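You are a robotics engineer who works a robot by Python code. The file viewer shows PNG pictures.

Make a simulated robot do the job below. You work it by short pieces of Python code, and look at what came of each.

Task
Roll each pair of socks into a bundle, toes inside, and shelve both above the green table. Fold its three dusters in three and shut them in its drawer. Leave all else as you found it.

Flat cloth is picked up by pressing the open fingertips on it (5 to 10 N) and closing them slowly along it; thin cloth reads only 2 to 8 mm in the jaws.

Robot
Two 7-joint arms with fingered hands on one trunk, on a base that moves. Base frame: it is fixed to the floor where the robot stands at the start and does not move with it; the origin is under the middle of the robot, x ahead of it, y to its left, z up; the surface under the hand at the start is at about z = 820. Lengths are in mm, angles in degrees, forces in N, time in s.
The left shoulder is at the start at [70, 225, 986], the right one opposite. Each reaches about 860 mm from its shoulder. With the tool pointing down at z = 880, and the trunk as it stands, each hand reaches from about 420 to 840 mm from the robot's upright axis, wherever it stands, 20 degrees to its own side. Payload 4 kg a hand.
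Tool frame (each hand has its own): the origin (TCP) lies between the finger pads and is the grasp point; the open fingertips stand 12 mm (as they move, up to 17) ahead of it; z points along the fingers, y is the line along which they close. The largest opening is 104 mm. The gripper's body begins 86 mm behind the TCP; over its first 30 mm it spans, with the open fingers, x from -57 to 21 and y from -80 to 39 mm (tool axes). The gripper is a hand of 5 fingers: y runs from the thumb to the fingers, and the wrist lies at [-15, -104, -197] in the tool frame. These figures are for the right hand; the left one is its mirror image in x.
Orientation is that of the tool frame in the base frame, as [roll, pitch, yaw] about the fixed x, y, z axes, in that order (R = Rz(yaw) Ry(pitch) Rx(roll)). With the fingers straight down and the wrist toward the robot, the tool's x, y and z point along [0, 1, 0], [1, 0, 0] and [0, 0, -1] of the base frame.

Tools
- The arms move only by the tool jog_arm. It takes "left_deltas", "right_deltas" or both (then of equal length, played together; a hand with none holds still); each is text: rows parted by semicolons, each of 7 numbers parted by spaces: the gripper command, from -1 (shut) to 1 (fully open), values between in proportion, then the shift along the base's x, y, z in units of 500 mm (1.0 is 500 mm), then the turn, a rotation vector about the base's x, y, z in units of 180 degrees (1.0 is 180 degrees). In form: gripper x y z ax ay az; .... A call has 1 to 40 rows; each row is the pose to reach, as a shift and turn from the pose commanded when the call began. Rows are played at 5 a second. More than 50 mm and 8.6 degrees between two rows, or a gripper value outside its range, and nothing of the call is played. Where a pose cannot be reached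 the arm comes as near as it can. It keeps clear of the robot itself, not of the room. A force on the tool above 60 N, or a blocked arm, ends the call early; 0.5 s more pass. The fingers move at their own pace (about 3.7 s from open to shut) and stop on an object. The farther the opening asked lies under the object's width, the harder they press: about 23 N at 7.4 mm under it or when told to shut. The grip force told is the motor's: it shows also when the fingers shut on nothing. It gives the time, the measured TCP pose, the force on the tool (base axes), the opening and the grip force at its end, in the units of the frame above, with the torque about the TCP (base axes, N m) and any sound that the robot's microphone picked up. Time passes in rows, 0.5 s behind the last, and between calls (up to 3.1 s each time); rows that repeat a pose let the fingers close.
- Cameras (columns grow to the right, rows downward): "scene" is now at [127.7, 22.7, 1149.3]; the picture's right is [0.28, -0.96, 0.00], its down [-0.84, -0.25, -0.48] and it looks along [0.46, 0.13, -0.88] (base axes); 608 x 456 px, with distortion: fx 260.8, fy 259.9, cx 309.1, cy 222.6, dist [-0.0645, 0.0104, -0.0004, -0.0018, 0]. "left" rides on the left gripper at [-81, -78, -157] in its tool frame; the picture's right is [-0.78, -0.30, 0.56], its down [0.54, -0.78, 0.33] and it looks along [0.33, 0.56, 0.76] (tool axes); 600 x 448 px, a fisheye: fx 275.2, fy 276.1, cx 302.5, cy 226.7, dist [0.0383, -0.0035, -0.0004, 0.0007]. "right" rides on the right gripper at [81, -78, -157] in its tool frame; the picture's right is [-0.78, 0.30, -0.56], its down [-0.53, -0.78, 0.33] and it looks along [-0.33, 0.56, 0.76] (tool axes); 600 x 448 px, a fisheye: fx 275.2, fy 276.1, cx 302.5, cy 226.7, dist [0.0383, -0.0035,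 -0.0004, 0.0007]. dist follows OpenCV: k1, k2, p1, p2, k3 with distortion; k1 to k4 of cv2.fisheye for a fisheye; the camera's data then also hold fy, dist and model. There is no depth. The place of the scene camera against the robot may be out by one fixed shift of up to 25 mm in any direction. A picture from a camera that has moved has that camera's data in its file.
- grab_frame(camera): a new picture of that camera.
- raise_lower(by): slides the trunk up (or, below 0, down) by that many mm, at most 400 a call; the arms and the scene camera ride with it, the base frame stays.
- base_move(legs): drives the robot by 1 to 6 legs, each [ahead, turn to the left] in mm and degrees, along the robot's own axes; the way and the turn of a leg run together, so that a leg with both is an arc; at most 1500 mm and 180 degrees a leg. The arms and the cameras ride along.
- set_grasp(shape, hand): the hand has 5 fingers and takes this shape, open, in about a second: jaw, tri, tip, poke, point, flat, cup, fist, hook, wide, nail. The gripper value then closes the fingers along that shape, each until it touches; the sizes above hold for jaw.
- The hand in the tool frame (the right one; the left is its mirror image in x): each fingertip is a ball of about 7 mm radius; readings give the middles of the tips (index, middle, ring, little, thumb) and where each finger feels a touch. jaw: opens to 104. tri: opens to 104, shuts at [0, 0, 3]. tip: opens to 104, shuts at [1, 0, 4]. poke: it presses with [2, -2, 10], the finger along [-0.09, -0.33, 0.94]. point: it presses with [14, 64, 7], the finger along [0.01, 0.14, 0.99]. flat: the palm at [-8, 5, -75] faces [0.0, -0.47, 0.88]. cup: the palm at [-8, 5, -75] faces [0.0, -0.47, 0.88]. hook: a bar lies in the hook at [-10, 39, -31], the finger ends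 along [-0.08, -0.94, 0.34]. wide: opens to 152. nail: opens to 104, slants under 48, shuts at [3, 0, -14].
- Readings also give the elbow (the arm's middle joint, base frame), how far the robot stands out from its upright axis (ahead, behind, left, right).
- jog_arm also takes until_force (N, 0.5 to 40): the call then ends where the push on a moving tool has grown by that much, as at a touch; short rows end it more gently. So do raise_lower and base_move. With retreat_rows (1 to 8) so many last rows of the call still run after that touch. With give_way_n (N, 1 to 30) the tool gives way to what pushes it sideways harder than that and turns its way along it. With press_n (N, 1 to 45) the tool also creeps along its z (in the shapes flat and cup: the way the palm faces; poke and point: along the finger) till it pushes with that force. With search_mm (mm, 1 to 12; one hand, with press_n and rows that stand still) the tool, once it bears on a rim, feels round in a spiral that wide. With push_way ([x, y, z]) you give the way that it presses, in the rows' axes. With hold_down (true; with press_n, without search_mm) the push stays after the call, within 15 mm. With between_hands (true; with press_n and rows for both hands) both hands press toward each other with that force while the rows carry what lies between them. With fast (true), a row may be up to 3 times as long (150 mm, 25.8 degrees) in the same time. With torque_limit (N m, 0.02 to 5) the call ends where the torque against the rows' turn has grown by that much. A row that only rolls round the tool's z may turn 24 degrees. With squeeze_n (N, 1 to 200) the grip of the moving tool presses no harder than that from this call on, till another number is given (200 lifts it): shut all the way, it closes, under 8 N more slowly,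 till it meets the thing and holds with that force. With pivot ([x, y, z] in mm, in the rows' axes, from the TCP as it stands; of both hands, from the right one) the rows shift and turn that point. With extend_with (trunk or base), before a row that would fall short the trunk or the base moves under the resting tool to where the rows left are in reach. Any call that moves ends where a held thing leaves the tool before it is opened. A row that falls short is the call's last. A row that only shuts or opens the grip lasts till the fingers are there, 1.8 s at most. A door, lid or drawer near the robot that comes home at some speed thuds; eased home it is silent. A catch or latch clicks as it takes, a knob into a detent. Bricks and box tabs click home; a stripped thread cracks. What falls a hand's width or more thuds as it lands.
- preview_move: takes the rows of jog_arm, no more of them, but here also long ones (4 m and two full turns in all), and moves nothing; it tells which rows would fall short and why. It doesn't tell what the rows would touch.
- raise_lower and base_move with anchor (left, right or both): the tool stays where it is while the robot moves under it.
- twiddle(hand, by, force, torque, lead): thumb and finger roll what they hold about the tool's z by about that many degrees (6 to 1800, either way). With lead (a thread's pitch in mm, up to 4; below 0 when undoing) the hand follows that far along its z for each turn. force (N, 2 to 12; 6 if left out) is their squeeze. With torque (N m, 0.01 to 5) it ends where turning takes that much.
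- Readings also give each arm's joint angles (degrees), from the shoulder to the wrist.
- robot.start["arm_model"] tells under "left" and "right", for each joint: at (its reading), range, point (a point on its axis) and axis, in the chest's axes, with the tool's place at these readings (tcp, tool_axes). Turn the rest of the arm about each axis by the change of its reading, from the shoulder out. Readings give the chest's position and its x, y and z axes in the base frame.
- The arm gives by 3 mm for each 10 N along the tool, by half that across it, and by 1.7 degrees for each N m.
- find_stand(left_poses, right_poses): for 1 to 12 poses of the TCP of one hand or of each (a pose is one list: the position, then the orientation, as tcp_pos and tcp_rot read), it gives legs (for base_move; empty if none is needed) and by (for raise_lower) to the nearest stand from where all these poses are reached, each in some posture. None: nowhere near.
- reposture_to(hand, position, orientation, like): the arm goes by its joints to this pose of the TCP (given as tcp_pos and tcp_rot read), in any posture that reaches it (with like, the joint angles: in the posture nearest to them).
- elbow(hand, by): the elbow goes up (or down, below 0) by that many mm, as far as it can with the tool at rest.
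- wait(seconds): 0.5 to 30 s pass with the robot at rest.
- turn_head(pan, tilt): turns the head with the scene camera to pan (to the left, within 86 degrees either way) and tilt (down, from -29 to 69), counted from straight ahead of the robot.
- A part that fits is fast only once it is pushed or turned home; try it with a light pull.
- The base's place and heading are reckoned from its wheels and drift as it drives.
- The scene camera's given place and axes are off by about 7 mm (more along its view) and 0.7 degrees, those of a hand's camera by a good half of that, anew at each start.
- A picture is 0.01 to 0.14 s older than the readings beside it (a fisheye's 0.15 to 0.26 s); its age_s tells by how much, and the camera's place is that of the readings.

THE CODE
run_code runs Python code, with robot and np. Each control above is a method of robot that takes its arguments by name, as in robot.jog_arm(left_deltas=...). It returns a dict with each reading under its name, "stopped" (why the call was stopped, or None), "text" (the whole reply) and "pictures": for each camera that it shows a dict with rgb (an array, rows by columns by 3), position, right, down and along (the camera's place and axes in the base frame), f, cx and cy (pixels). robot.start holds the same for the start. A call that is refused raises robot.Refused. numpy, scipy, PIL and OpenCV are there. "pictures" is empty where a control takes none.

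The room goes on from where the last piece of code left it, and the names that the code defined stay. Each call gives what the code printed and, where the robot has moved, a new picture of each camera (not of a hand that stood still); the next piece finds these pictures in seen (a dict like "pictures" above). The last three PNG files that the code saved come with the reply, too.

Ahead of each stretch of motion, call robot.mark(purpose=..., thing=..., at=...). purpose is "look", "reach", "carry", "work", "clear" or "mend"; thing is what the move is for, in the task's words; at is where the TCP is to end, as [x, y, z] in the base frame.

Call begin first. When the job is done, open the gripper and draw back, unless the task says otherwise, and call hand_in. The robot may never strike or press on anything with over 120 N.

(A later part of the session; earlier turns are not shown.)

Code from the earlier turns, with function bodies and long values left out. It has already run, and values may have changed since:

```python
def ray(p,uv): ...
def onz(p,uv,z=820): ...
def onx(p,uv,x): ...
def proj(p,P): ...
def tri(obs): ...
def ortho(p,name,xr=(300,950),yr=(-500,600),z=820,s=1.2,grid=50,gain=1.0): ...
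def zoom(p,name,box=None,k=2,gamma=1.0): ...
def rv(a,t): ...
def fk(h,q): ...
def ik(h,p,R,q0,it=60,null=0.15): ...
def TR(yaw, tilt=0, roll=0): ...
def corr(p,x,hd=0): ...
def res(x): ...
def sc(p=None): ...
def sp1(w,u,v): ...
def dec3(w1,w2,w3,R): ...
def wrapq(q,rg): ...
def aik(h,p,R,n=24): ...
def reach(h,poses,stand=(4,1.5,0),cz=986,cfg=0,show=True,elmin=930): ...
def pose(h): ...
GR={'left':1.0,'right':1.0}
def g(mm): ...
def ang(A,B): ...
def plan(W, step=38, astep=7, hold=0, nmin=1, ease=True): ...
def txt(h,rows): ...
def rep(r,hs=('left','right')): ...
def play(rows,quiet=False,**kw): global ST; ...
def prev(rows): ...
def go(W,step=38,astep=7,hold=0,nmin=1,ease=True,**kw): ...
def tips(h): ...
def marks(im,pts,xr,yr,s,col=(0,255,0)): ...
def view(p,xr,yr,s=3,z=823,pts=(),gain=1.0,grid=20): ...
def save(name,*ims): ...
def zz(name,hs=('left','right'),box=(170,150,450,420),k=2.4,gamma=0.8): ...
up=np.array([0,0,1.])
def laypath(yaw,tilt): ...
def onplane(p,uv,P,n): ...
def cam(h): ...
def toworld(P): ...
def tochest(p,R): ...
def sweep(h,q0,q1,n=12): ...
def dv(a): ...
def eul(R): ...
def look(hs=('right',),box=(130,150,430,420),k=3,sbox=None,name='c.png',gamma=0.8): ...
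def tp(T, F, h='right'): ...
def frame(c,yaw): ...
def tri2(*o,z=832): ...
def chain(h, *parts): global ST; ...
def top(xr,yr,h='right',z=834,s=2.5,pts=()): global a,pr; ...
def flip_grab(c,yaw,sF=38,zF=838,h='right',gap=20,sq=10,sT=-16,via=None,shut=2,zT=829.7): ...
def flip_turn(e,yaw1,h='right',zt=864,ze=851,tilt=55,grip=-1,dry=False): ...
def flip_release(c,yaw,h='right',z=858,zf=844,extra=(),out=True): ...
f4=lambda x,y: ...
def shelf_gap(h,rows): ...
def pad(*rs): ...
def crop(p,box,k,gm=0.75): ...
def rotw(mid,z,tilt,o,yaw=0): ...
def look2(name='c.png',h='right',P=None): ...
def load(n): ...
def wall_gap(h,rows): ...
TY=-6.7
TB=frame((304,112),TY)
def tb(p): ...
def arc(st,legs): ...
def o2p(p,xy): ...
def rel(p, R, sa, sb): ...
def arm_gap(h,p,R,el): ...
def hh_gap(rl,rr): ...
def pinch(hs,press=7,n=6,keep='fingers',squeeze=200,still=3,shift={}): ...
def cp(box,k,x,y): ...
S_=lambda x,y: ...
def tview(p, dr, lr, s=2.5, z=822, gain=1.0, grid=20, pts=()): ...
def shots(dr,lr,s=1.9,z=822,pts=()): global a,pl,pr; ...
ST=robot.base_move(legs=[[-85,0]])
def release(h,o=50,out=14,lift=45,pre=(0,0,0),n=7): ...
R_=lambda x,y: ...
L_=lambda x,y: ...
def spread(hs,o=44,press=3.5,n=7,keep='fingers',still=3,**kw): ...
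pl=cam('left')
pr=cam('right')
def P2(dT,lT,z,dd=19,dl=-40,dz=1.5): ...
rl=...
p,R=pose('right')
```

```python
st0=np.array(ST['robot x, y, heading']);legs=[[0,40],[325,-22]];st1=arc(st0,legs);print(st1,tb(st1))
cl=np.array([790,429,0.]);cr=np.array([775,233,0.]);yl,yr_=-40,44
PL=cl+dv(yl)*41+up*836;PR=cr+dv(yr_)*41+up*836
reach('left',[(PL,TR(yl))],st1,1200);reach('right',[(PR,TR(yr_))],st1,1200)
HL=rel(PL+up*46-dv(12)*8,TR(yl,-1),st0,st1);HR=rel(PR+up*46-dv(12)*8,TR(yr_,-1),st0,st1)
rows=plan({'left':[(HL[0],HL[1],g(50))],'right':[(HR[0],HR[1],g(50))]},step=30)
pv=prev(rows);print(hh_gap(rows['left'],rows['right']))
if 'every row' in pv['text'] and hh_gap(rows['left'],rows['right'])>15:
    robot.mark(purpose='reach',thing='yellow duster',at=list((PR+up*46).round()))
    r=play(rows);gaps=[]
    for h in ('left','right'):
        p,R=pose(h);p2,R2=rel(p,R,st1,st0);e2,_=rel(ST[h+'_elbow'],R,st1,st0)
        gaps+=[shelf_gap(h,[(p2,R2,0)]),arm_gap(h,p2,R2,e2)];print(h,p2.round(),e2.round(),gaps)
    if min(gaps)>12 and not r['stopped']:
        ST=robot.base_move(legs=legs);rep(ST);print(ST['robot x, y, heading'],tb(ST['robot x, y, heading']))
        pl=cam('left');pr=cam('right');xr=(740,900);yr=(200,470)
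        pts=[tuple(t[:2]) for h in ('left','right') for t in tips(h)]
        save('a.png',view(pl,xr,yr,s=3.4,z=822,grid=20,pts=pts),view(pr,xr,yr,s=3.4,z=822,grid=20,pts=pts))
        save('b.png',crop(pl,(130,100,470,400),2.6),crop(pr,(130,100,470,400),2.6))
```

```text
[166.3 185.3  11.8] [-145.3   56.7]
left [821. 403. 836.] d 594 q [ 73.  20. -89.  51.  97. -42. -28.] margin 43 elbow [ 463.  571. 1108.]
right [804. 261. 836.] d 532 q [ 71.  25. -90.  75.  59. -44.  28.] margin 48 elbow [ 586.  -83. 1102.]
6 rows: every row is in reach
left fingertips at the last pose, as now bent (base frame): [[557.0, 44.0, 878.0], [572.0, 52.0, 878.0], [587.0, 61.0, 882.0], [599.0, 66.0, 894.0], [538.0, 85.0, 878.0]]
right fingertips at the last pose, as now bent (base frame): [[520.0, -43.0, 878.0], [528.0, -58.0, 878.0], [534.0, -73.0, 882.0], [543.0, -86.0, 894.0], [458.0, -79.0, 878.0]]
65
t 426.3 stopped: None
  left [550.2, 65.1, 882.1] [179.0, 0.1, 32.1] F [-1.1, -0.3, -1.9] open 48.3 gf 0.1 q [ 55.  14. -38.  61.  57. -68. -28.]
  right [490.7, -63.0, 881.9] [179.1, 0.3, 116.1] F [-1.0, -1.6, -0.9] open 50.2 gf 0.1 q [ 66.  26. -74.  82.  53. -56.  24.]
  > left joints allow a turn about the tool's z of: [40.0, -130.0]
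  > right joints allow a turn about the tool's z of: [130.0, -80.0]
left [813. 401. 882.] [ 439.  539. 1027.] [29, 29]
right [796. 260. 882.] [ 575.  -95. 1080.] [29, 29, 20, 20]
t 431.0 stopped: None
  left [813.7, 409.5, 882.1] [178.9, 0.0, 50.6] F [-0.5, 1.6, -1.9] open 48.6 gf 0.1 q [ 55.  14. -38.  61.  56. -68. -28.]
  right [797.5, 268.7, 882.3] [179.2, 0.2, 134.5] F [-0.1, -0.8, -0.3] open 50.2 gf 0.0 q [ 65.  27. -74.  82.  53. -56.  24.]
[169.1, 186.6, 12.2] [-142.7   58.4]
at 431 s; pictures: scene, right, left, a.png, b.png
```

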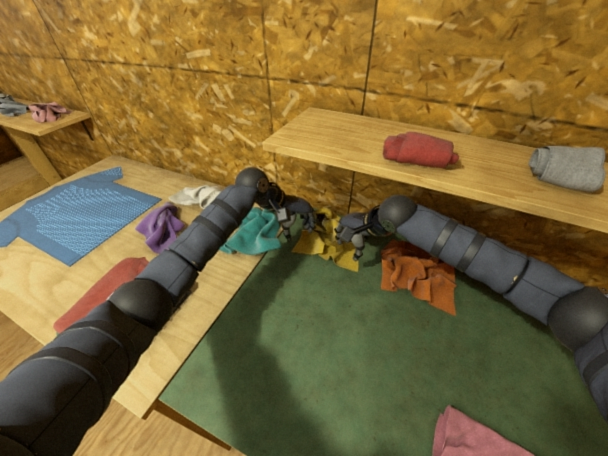

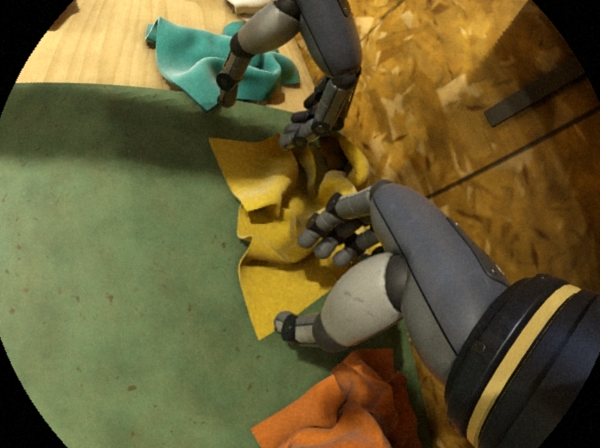

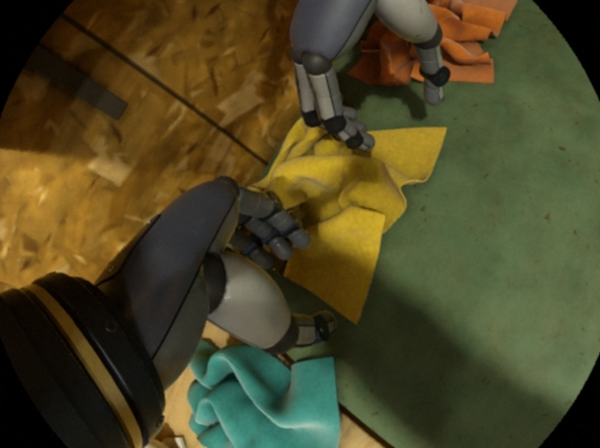

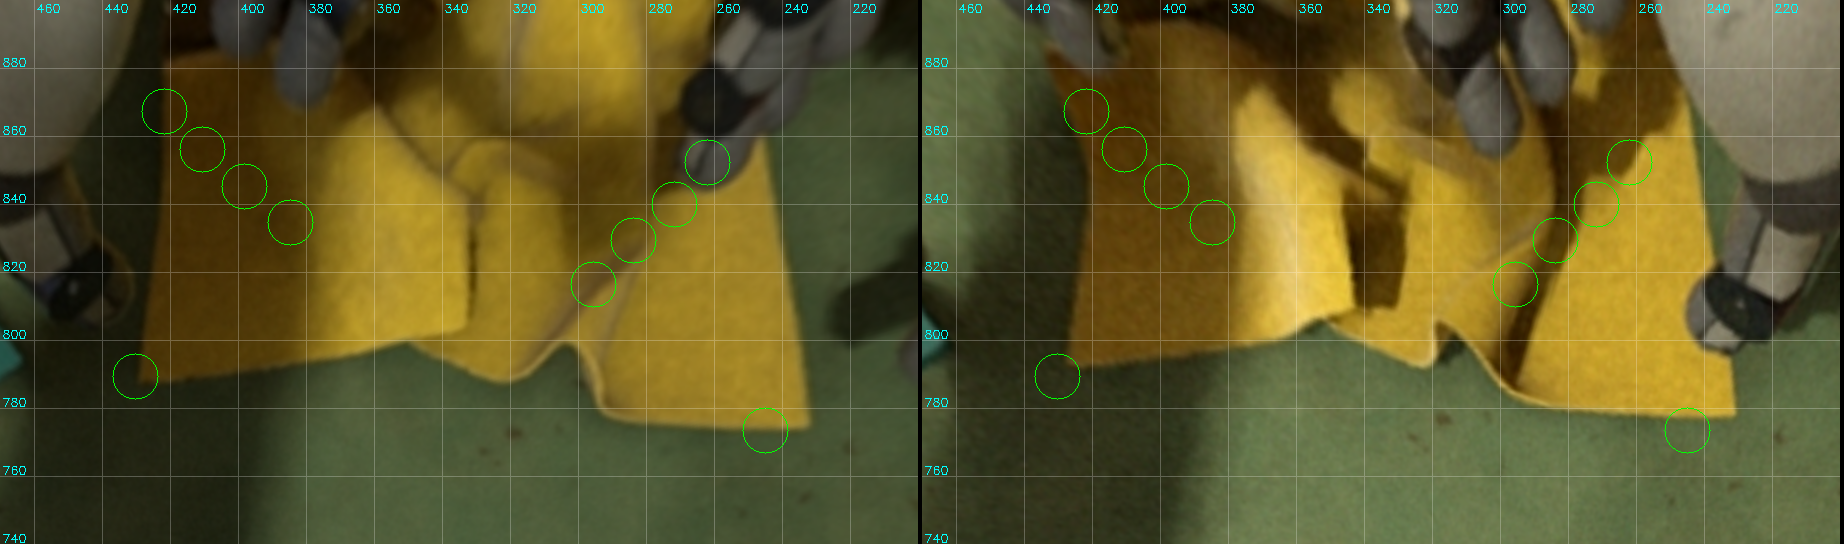

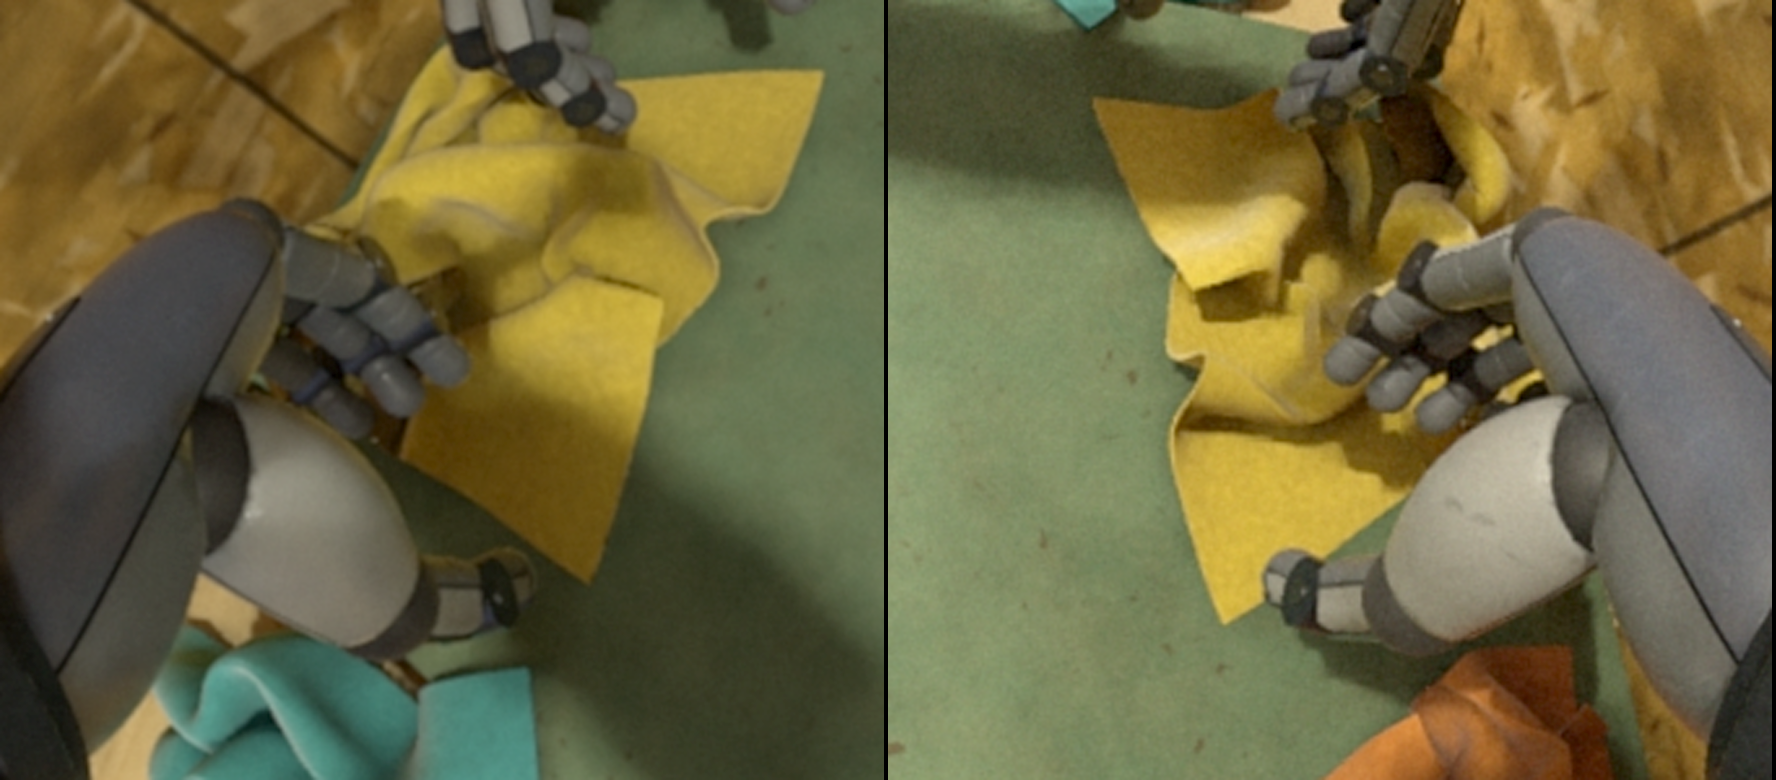

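```python
robot.mark(purpose='reach',thing='yellow duster',at=[810,253,834])
T=np.array([794.5,423.5,832.5]);pL=tp(T,T+dv(-38)*62+up*1.8)
T=np.array([783.5,238,832.5]);pR=tp(T,T+dv(32)*63+up*1.0)
rows=plan({'left':[(pL[0]+up*18,pL[1],pL[2]),pL],'right':[(pR[0]+up*18,pR[1],pR[2]),pR]},step=14,astep=5,hold=1)
print(hh_gap(rows['left'],rows['right']))
r=play(rows)
pl=cam('left');pr=cam('right');xr=(750,880);yr=(210,450)
pts=[tuple(t[:2]) for h in ('left','right') for t in tips(h)];print(tips('left').round(),tips('right').round())
save('a.png',view(pl,xr,yr,s=3.8,z=822,grid=20,pts=pts,gain=1.3),view(pr,xr,yr,s=3.8,z=822,grid=20,pts=pts))
save('b.png',crop(pl,(230,130,400,370),3.6),crop(pr,(170,130,370,370),3.6))
```

```text
59
t 432.5 stopped: None
  left [819.2, 404.1, 836.2] [178.4, 0.1, 52.0] F [-0.4, 0.5, -1.5] open 46.7 gf 0.2 q [ 52.  12. -39.  56.  55. -62. -31.]
  right [810.2, 254.9, 836.1] [179.3, 0.0, 122.1] F [-0.5, -1.1, 1.4] open 48.3 gf 0.1 q [ 61.  25. -74.  79.  41. -56.  38.]
  > left joints allow a turn about the tool's z of: [30.0, -120.0]
  > right joints allow a turn about the tool's z of: [110.0, -80.0]
[[840. 380. 833.]
 [850. 394. 833.]
 [861. 407. 837.]
 [871. 418. 849.]
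 [795. 424. 833.]] [[833. 276. 832.]
 [843. 263. 833.]
 [852. 249. 837.]
 [862. 236. 848.]
 [783. 238. 834.]]
at 433 s; pictures: scene, right, left, a.png, b.png
```

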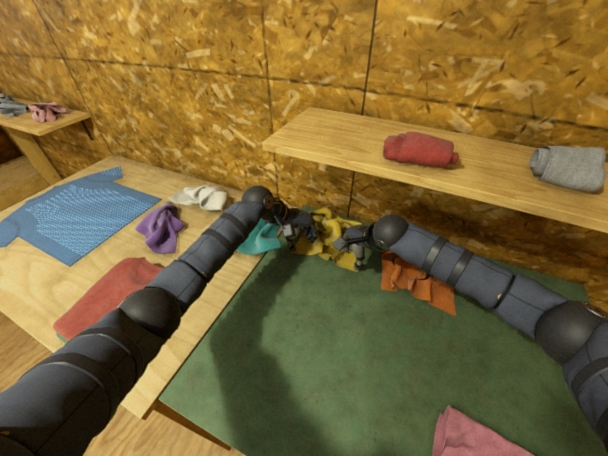

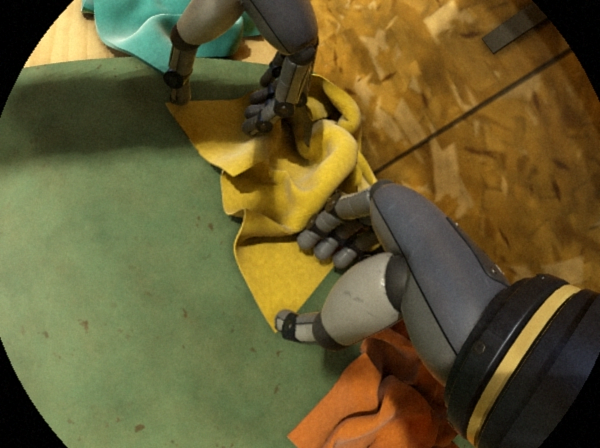

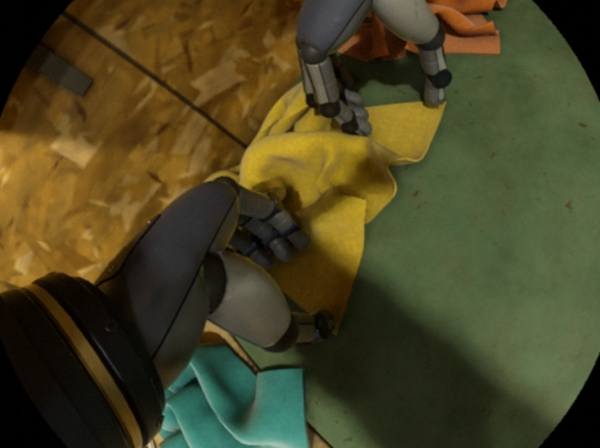

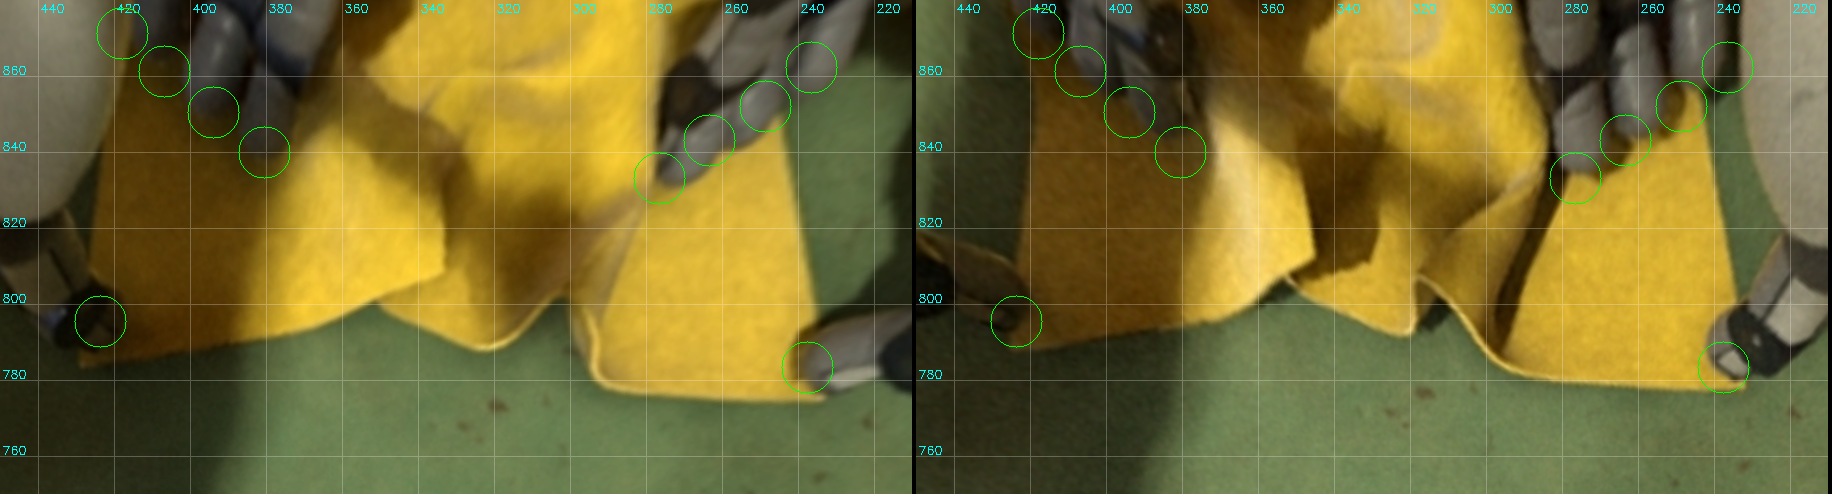

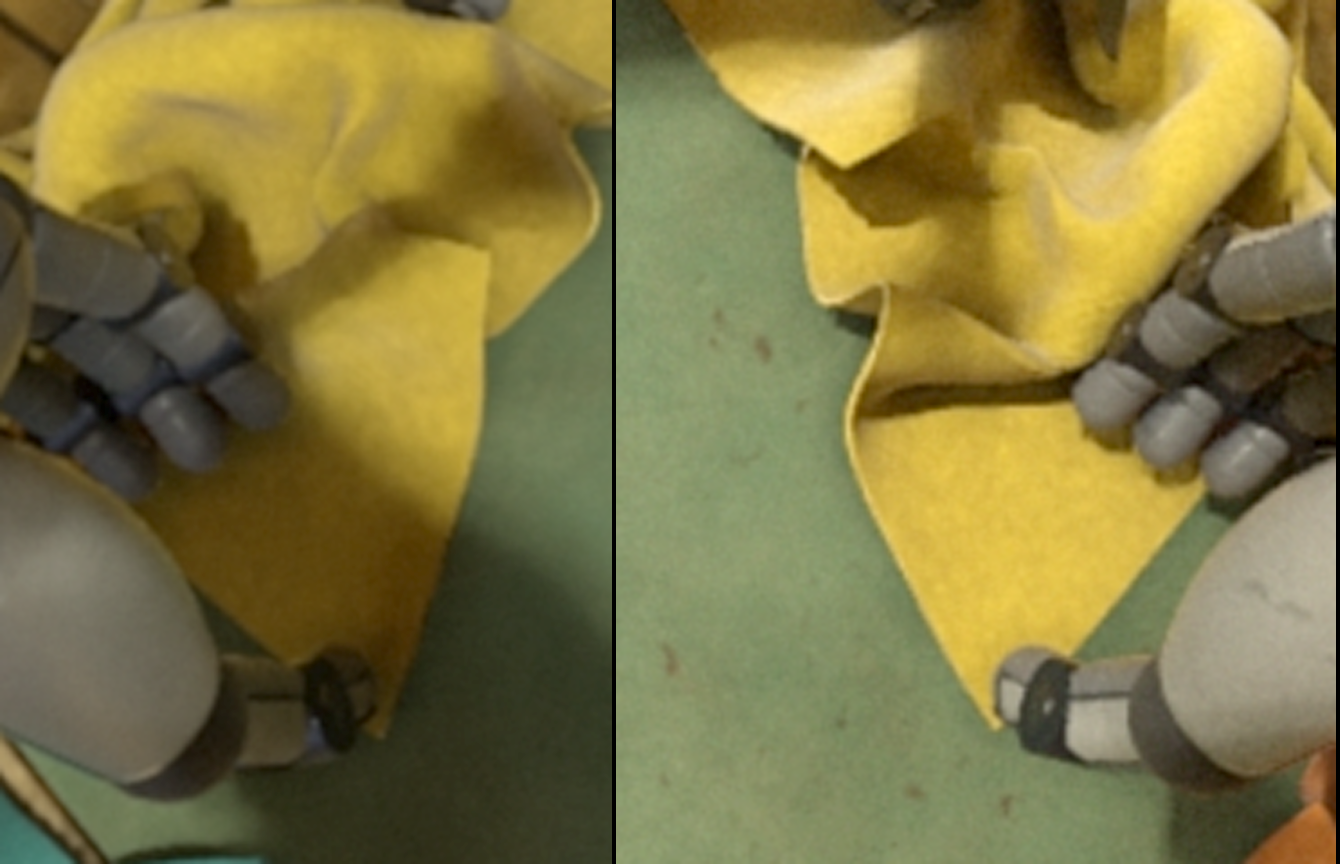

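```python
def pinch(hs,press=7,n=9,keep='mid',squeeze=200,still=4,shift={},tilt={}):
    def t0(h):
        p,R=pose(h);return (p+np.array(shift.get(h,(0,0,0))),rv(R[:,0],np.radians(tilt.get(h,0)))@R,GR[h])
    r=play({h:[t0(h)]*still for h in hs},press_n=press,squeeze_n=squeeze)
    print({h:tips(h)[[0,1,4],2].round(1) for h in hs})
    if r['stopped']: return r
    rows={}
    for h in hs:
        p,R=pose(h);o=ST[h+'_opening'];k=keep[h] if isinstance(keep,dict) else keep
        s={'fingers':1,'thumb':-1,'mid':0}[k]*(o-6)/2;d=R[:,1].copy();d[2]=0;d/=np.linalg.norm(d)
        rows[h]=[(p+d*s*min(1,(i+1)/n),R,GR[h]+(-1-GR[h])*min(1,(i+1)/n)) for i in range(n+2)]
    return play(rows,press_n=press)
r=pinch(('left','right'),press=8,n=10,keep={'left':'fingers','right':'mid'},shift={'right':(1.5,0.5,-1),'left':(-1,-1,-1)},tilt={'left':-0.8,'right':-1.0})
pl=cam('left');pr=cam('right')
save('b.png',crop(pl,(230,130,400,370),3.6),crop(pr,(170,90,370,370),3.2))
```

```text
t 433.8 stopped: None
  left [818.7, 402.8, 833.1] [177.8, -0.2, 52.0] F [-2.1, 2.9, 6.5] open 47.5 gf 0.1 q [ 52.  12. -39.  56.  55. -61. -31.]
  right [811.4, 255.5, 832.8] [178.2, -0.3, 122.1] F [0.2, 0.5, 5.1] open 49.0 gf 0.0 q [ 60.  25. -74.  78.  40. -54.  38.]
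  > left_mean force: [-1.8, 3.0, 6.08]
  > right_mean force: [0.12, -0.2, 4.29]
  > left joints allow a turn about the tool's z of: [30.0, -120.0]
  > right joints allow a turn about the tool's z of: [110.0, -80.0]
{'left': array([830.4, 830. , 829. ]), 'right': array([829.5, 830.5, 829.8])}
t 435.1 stopped: stopped in row 4 (left hand): the held thing left the tool; the commanded pose is now the measured one
  left [824.6, 398.8, 832.3] [177.4, -0.1, 52.1] F [2.5, 0.2, 3.7] open 26.6 gf 0.0 q [ 52.  11. -39.  54.  55. -60. -32.]
  right [812.5, 255.4, 830.5] [178.1, -0.2, 122.1] F [0.5, 0.2, 2.6] open 18.2 gf 12.9 q [ 60.  25. -74.  78.  40. -54.  38.]
  > left joints allow a turn about the tool's z of: [30.0, -120.0]
  > right joints allow a turn about the tool's z of: [110.0, -80.0]
  > stopped in row 4 (left hand): the held thing left the tool; the commanded pose is now the measured one
at 436 s; pictures: scene, right, left, b.png
```

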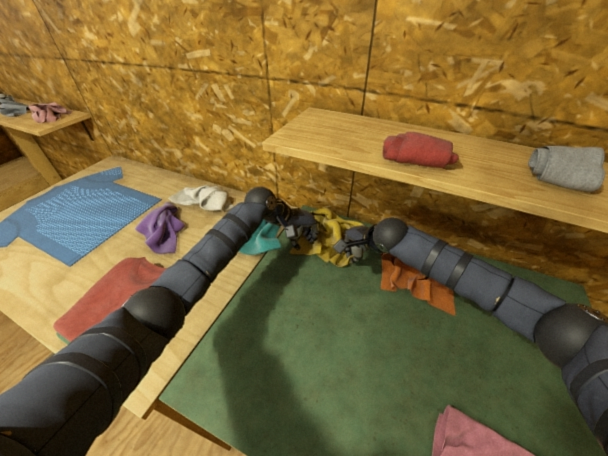

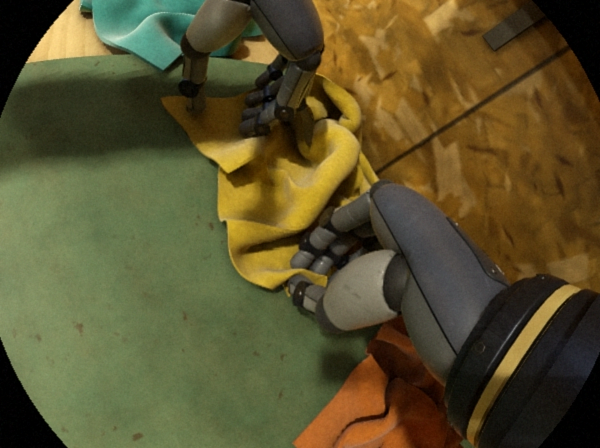

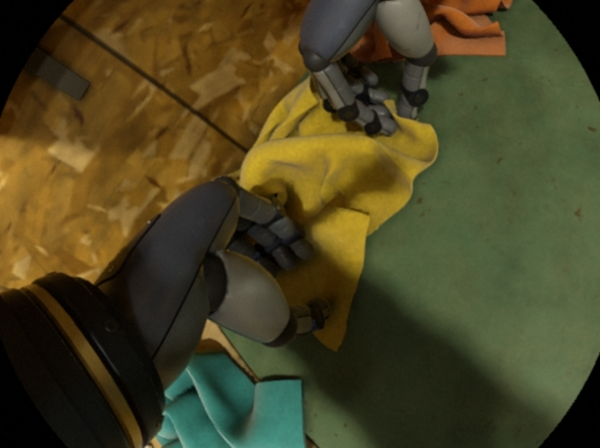

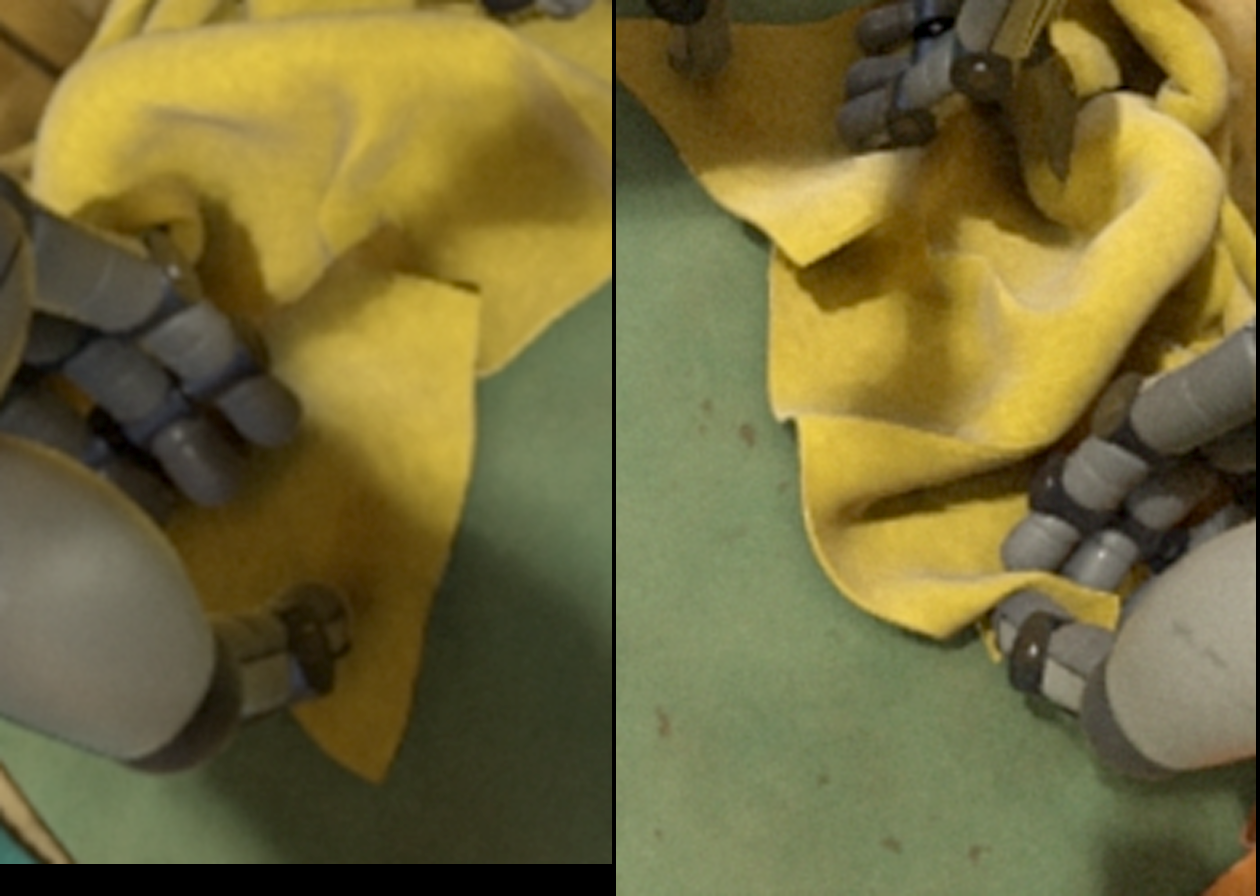

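```python
print(tips('left').round(1),tips('right').round(1));print([l for l in ST['text'].split('\n') if 'touch' in l or 'fingertips' in l or 'torque' in l])
xr=(750,880);yr=(330,460)
pts=[tuple(t[:2]) for h in ('left',) for t in tips(h)]
save('a.png',view(pl,xr,yr,s=5,z=822,grid=20,pts=pts,gain=1.4),view(pr,xr,yr,s=5,z=822,grid=20,pts=pts,gain=1.3))
```

```text
[[841.2 378.3 828.9]
 [849.1 393.7 827.9]
 [858.7 408.3 833. ]
 [869.6 418.6 845.1]
 [810.9 409.7 829.3]] [[819.8 266.3 828. ]
 [829.9 253.7 828.6]
 [839.  239.9 831.2]
 [848.1 227.3 842.9]
 [808.  255.4 832. ]]
['left_ft_torque: [-0.13, 0.11, -0.25]', 'left_fingertips: [[-6.0, 25.5, 4.6], [11.0, 22.2, 5.4], [28.4, 21.1, 0.3], [43.3, 23.9, -11.7], [0.2, -17.6, 2.2]]', 'right_ft_torque: [-0.24, 0.01, 0.07]', 'right_fingertips: [[5.3, 11.9, 2.9], [-10.7, 13.8, 2.3], [-27.2, 14.2, -0.3], [-42.7, 15.6, -12.0], [2.4, -3.7, -1.6]]']
at 436 s; pictures: a.png
```

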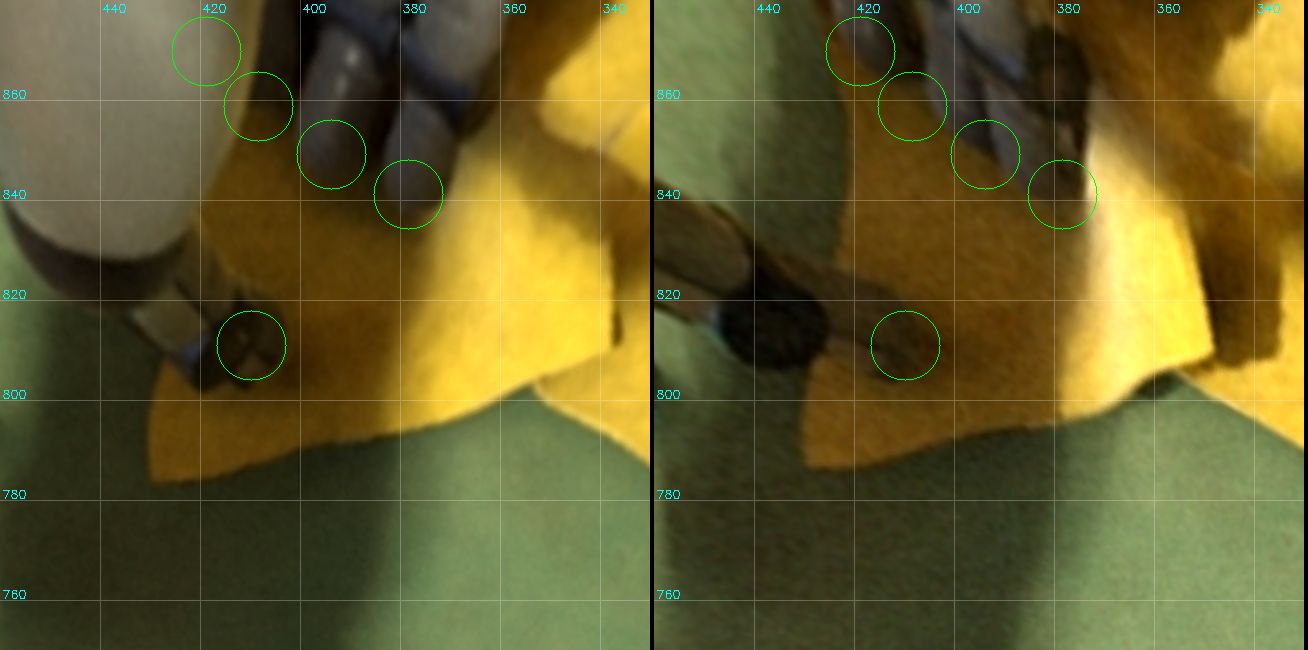

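```python
robot.mark(purpose='work',thing='yellow duster',at=[795,214,848])
p,R=pose('right');GR['right']=g(ST['right_opening']);GR['left']=g(ST['left_opening'])
r=play({'right':[(p,R,g(8)),(p,R,-1),(p,R,-1),(p,R,-1)]},press_n=7)
if not r['stopped'] and ST['right_opening']>3:
    p,R=pose('right')
    r=go({'right':[(p+up*10+np.array([-2,-4,0]),R,-1),((795,214,848),TR(38,-1),-1)]},step=14,hold=1)
pl=cam('left');pr=cam('right');xr=(740,900);yr=(180,450)
pts=[tuple(t[:2]) for h in ('left',) for t in tips(h)]
save('a.png',view(pl,xr,yr,s=3.4,z=822,grid=20,pts=pts,gain=1.3),view(pr,xr,yr,s=3.4,z=822,grid=20,pts=pts))
save('b.png',crop(pl,(230,70,460,370),3),crop(pr,(130,50,400,370),2.8))
```

```text
t 437.7 stopped: None
  right [812.5, 255.5, 831.4] [177.8, -0.2, 122.1] F [-0.3, -1.3, 6.0] open 5.7 gf 22.9 q [ 60.  25. -74.  78.  40. -54.  38.]
  > left_mean force: [-0.28, 2.46, 3.89]
  > right_mean force: [0.25, -1.32, 7.23]
  > right joints allow a turn about the tool's z of: [110.0, -80.0]
t 439.5 stopped: None
  right [794.5, 213.6, 843.3] [179.2, 0.2, 128.0] F [-0.3, 1.5, 1.0] open 2.7 gf 23.0 q [ 60.  33. -73.  87.  47. -54.  30.]
  > right joints allow a turn about the tool's z of: [140.0, -90.0]
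at 440 s; pictures: scene, right, a.png, b.png
```

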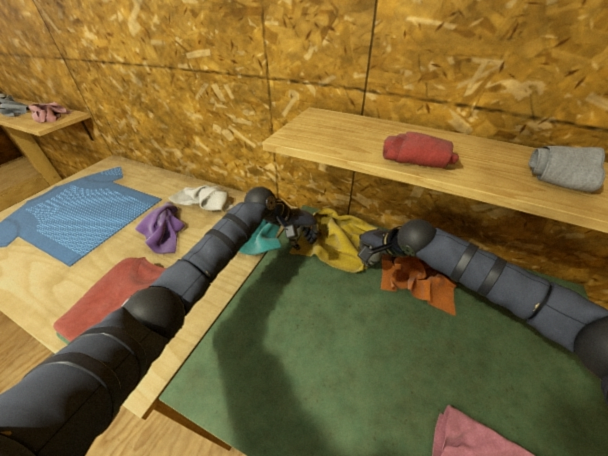

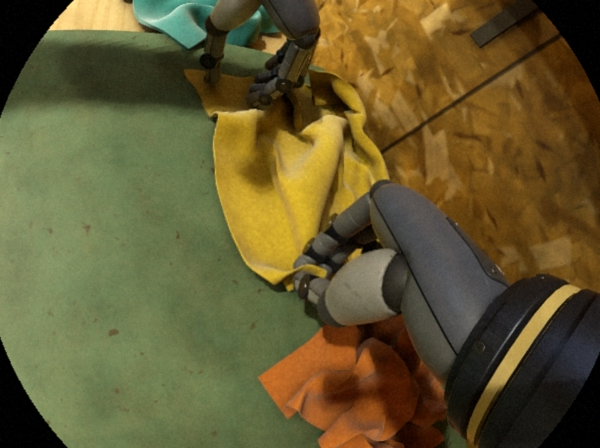

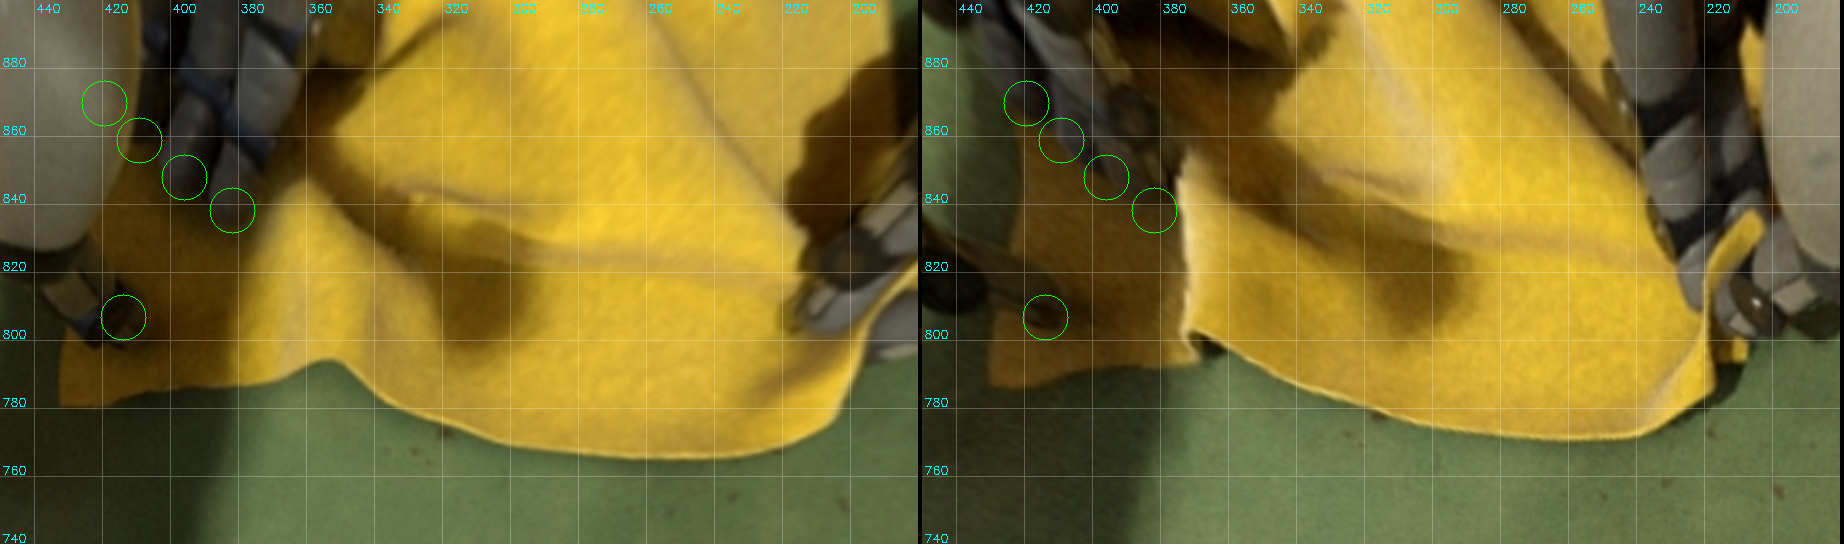

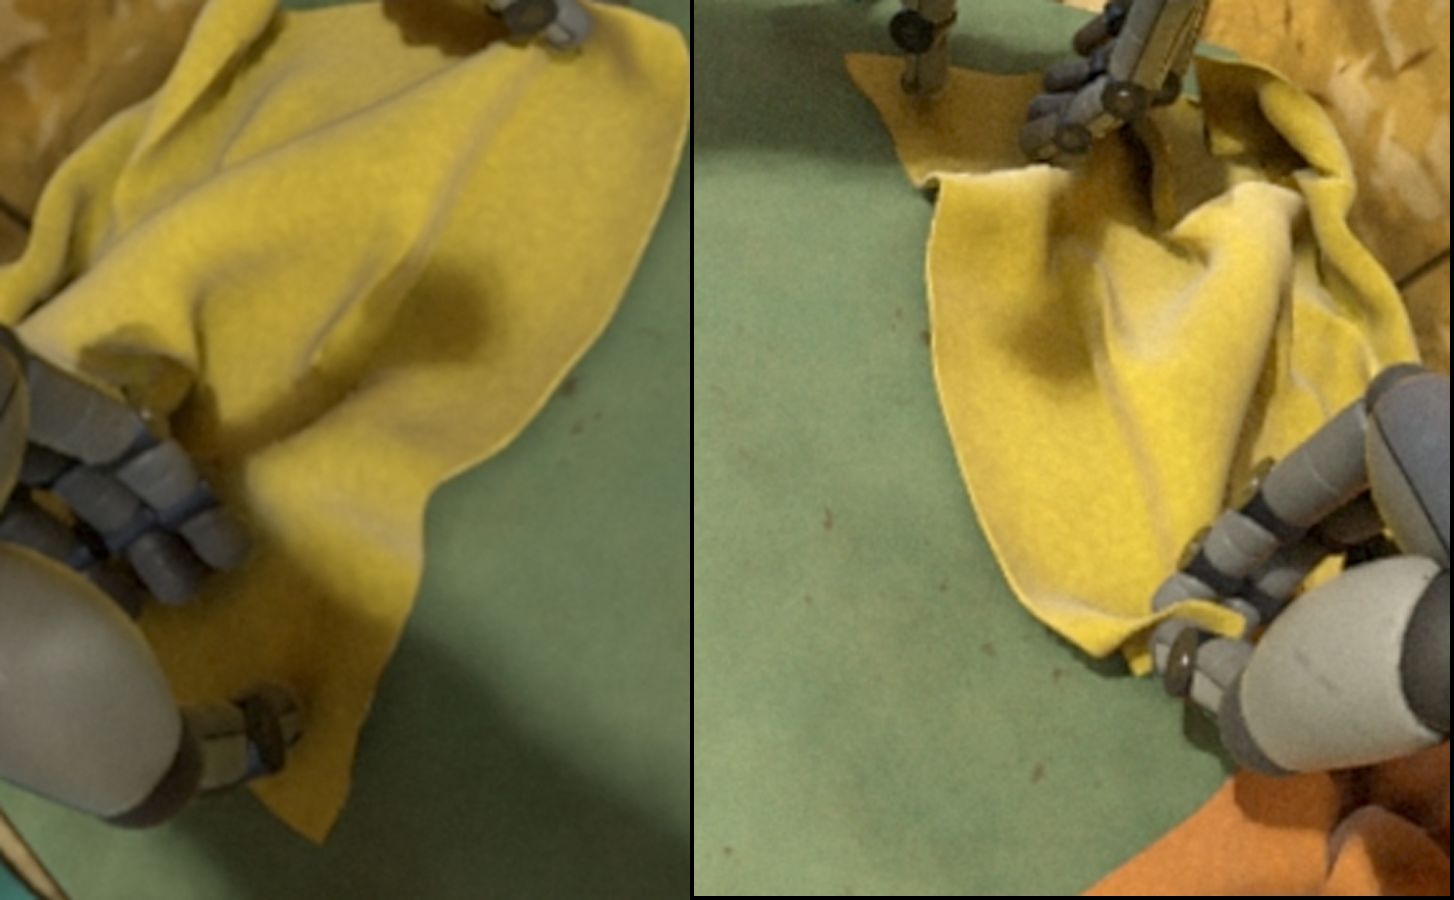

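```python
def pinch(hs,press=9,n=10,keep='mid',squeeze=200,still=4,shift={},tilt={},dt=-3):
    def t0(h):
        p,R=pose(h);return (p+np.array(shift.get(h,(0,0,0))),rv(R[:,0],np.radians(tilt.get(h,0)))@R,GR[h])
    r=play({h:[t0(h)]*still for h in hs},press_n=press,squeeze_n=squeeze,quiet=True)
    print({h:(tips(h)[[0,1,4],2].round(1),ST[h+'_ft_force'][2]) for h in hs})
    if r['stopped']: return r
    for attempt in range(3):
        rows={};f0=None
        for h in hs:
            p,R=pose(h);o=ST[h+'_opening'];k=keep[h] if isinstance(keep,dict) else keep
            s={'fingers':1,'thumb':-1,'mid':0}[k]*max(0,o-6)/2;d=R[:,1].copy();d[2]=0;d/=np.linalg.norm(d)
            if attempt==0: pinch.o0=o
            m=n if attempt==0 else 5;dd=dt if attempt==0 else 0;g0=g(o) if o>10 else -1
            rows[h]=[(p+d*s*min(1,(i+1)/m),rv(R[:,0],np.radians(dd*min(1,(i+1)/m*1.3)))@R,g0+(-1-g0)*min(1,(i+1)/m)) for i in range(m+2)]
        r=play(rows,press_n=press)
        if not r['stopped'] or max(ST[h+'_opening'] for h in hs)<10 or True: break
    return r
robot.mark(purpose='mend',thing='yellow duster',at=[815,401,833])
T=np.array([789,424.5,832.5]);pL=tp(T,T+dv(-41)*69+up*2.4)
p,R=pose('left')
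rl=chain('left',([(p+up*7,R,g(36)),(pL[0]+up*5,pL[1],pL[2]),pL],dict(step=5,nmin=7,hold=1)))
r=play({'left':rl})
pl=cam('left');pts=[tuple(t[:2]) for t in tips('left')];print(tips('left').round(1))
save('a.png',view(pl,(750,880),(330,460),s=5,z=822,grid=20,pts=pts,gain=1.4))
```

```text
t 441.6 stopped: None
  left [814.8, 402.0, 833.8] [177.9, -0.1, 49.0] F [1.4, 1.8, 0.2] open 52.8 gf 0.1 q [ 52.  12. -38.  56.  57. -62. -34.]
  > left joints allow a turn about the tool's z of: [30.0, -130.0]
[[836.4 375.7 830.7]
 [847.4 387.8 831.4]
 [859.4 399.9 835.6]
 [870.4 411.6 847. ]
 [788.2 424.9 829.4]]
at 442 s; pictures: scene, left, a.png
```

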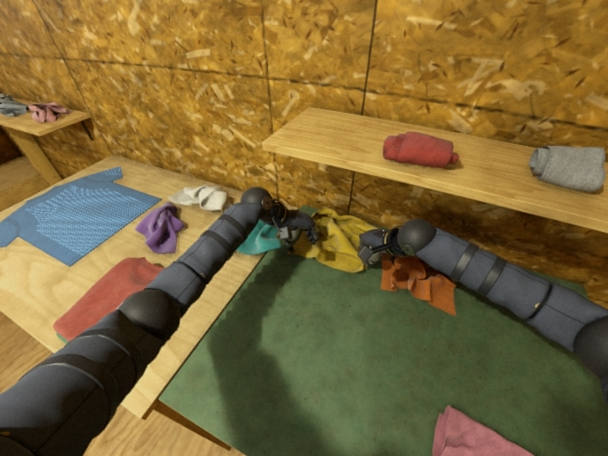

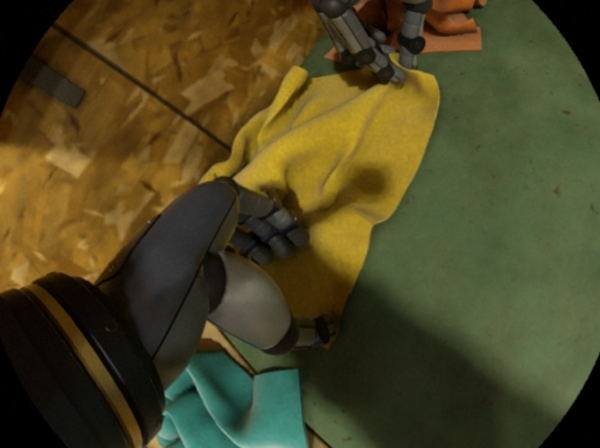

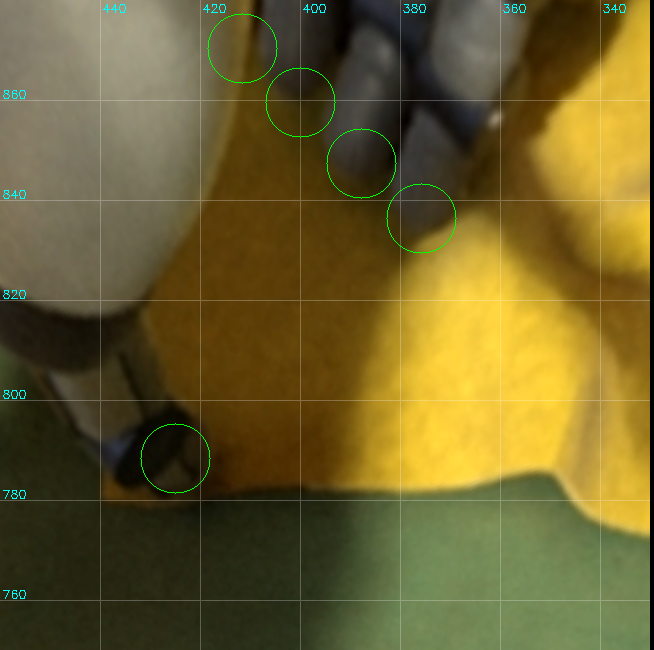

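```python
r=pinch(('left',),press=9,n=10,keep='mid',tilt={'left':0.4},dt=-3)
print(tips('left').round(1))
pl=cam('left');pr=cam('right')
save('b.png',crop(pl,(230,170,400,370),4),crop(pr,(160,40,330,200),5))
```

```text
{'left': (array([829.3, 829.9, 828.7]), 9.0)}
t 445.6 stopped: None
  left [817.3, 401.4, 830.9] [174.4, 0.0, 49.0] F [1.6, 2.6, 10.7] open 3.8 gf 23.3 q [ 50.  12. -37.  56.  59. -60. -37.]
  > left_mean force: [-0.22, 1.59, 9.98]
  > right_mean force: [0.85, 0.59, -0.73]
  > left joints allow a turn about the tool's z of: [30.0, -130.0]
[[819.  389.6 827.7]
 [829.8 406.2 829.4]
 [838.2 419.6 830.6]
 [849.3 430.1 843.2]
 [814.2 401.5 830.8]]
at 446 s; pictures: scene, left, b.png
```

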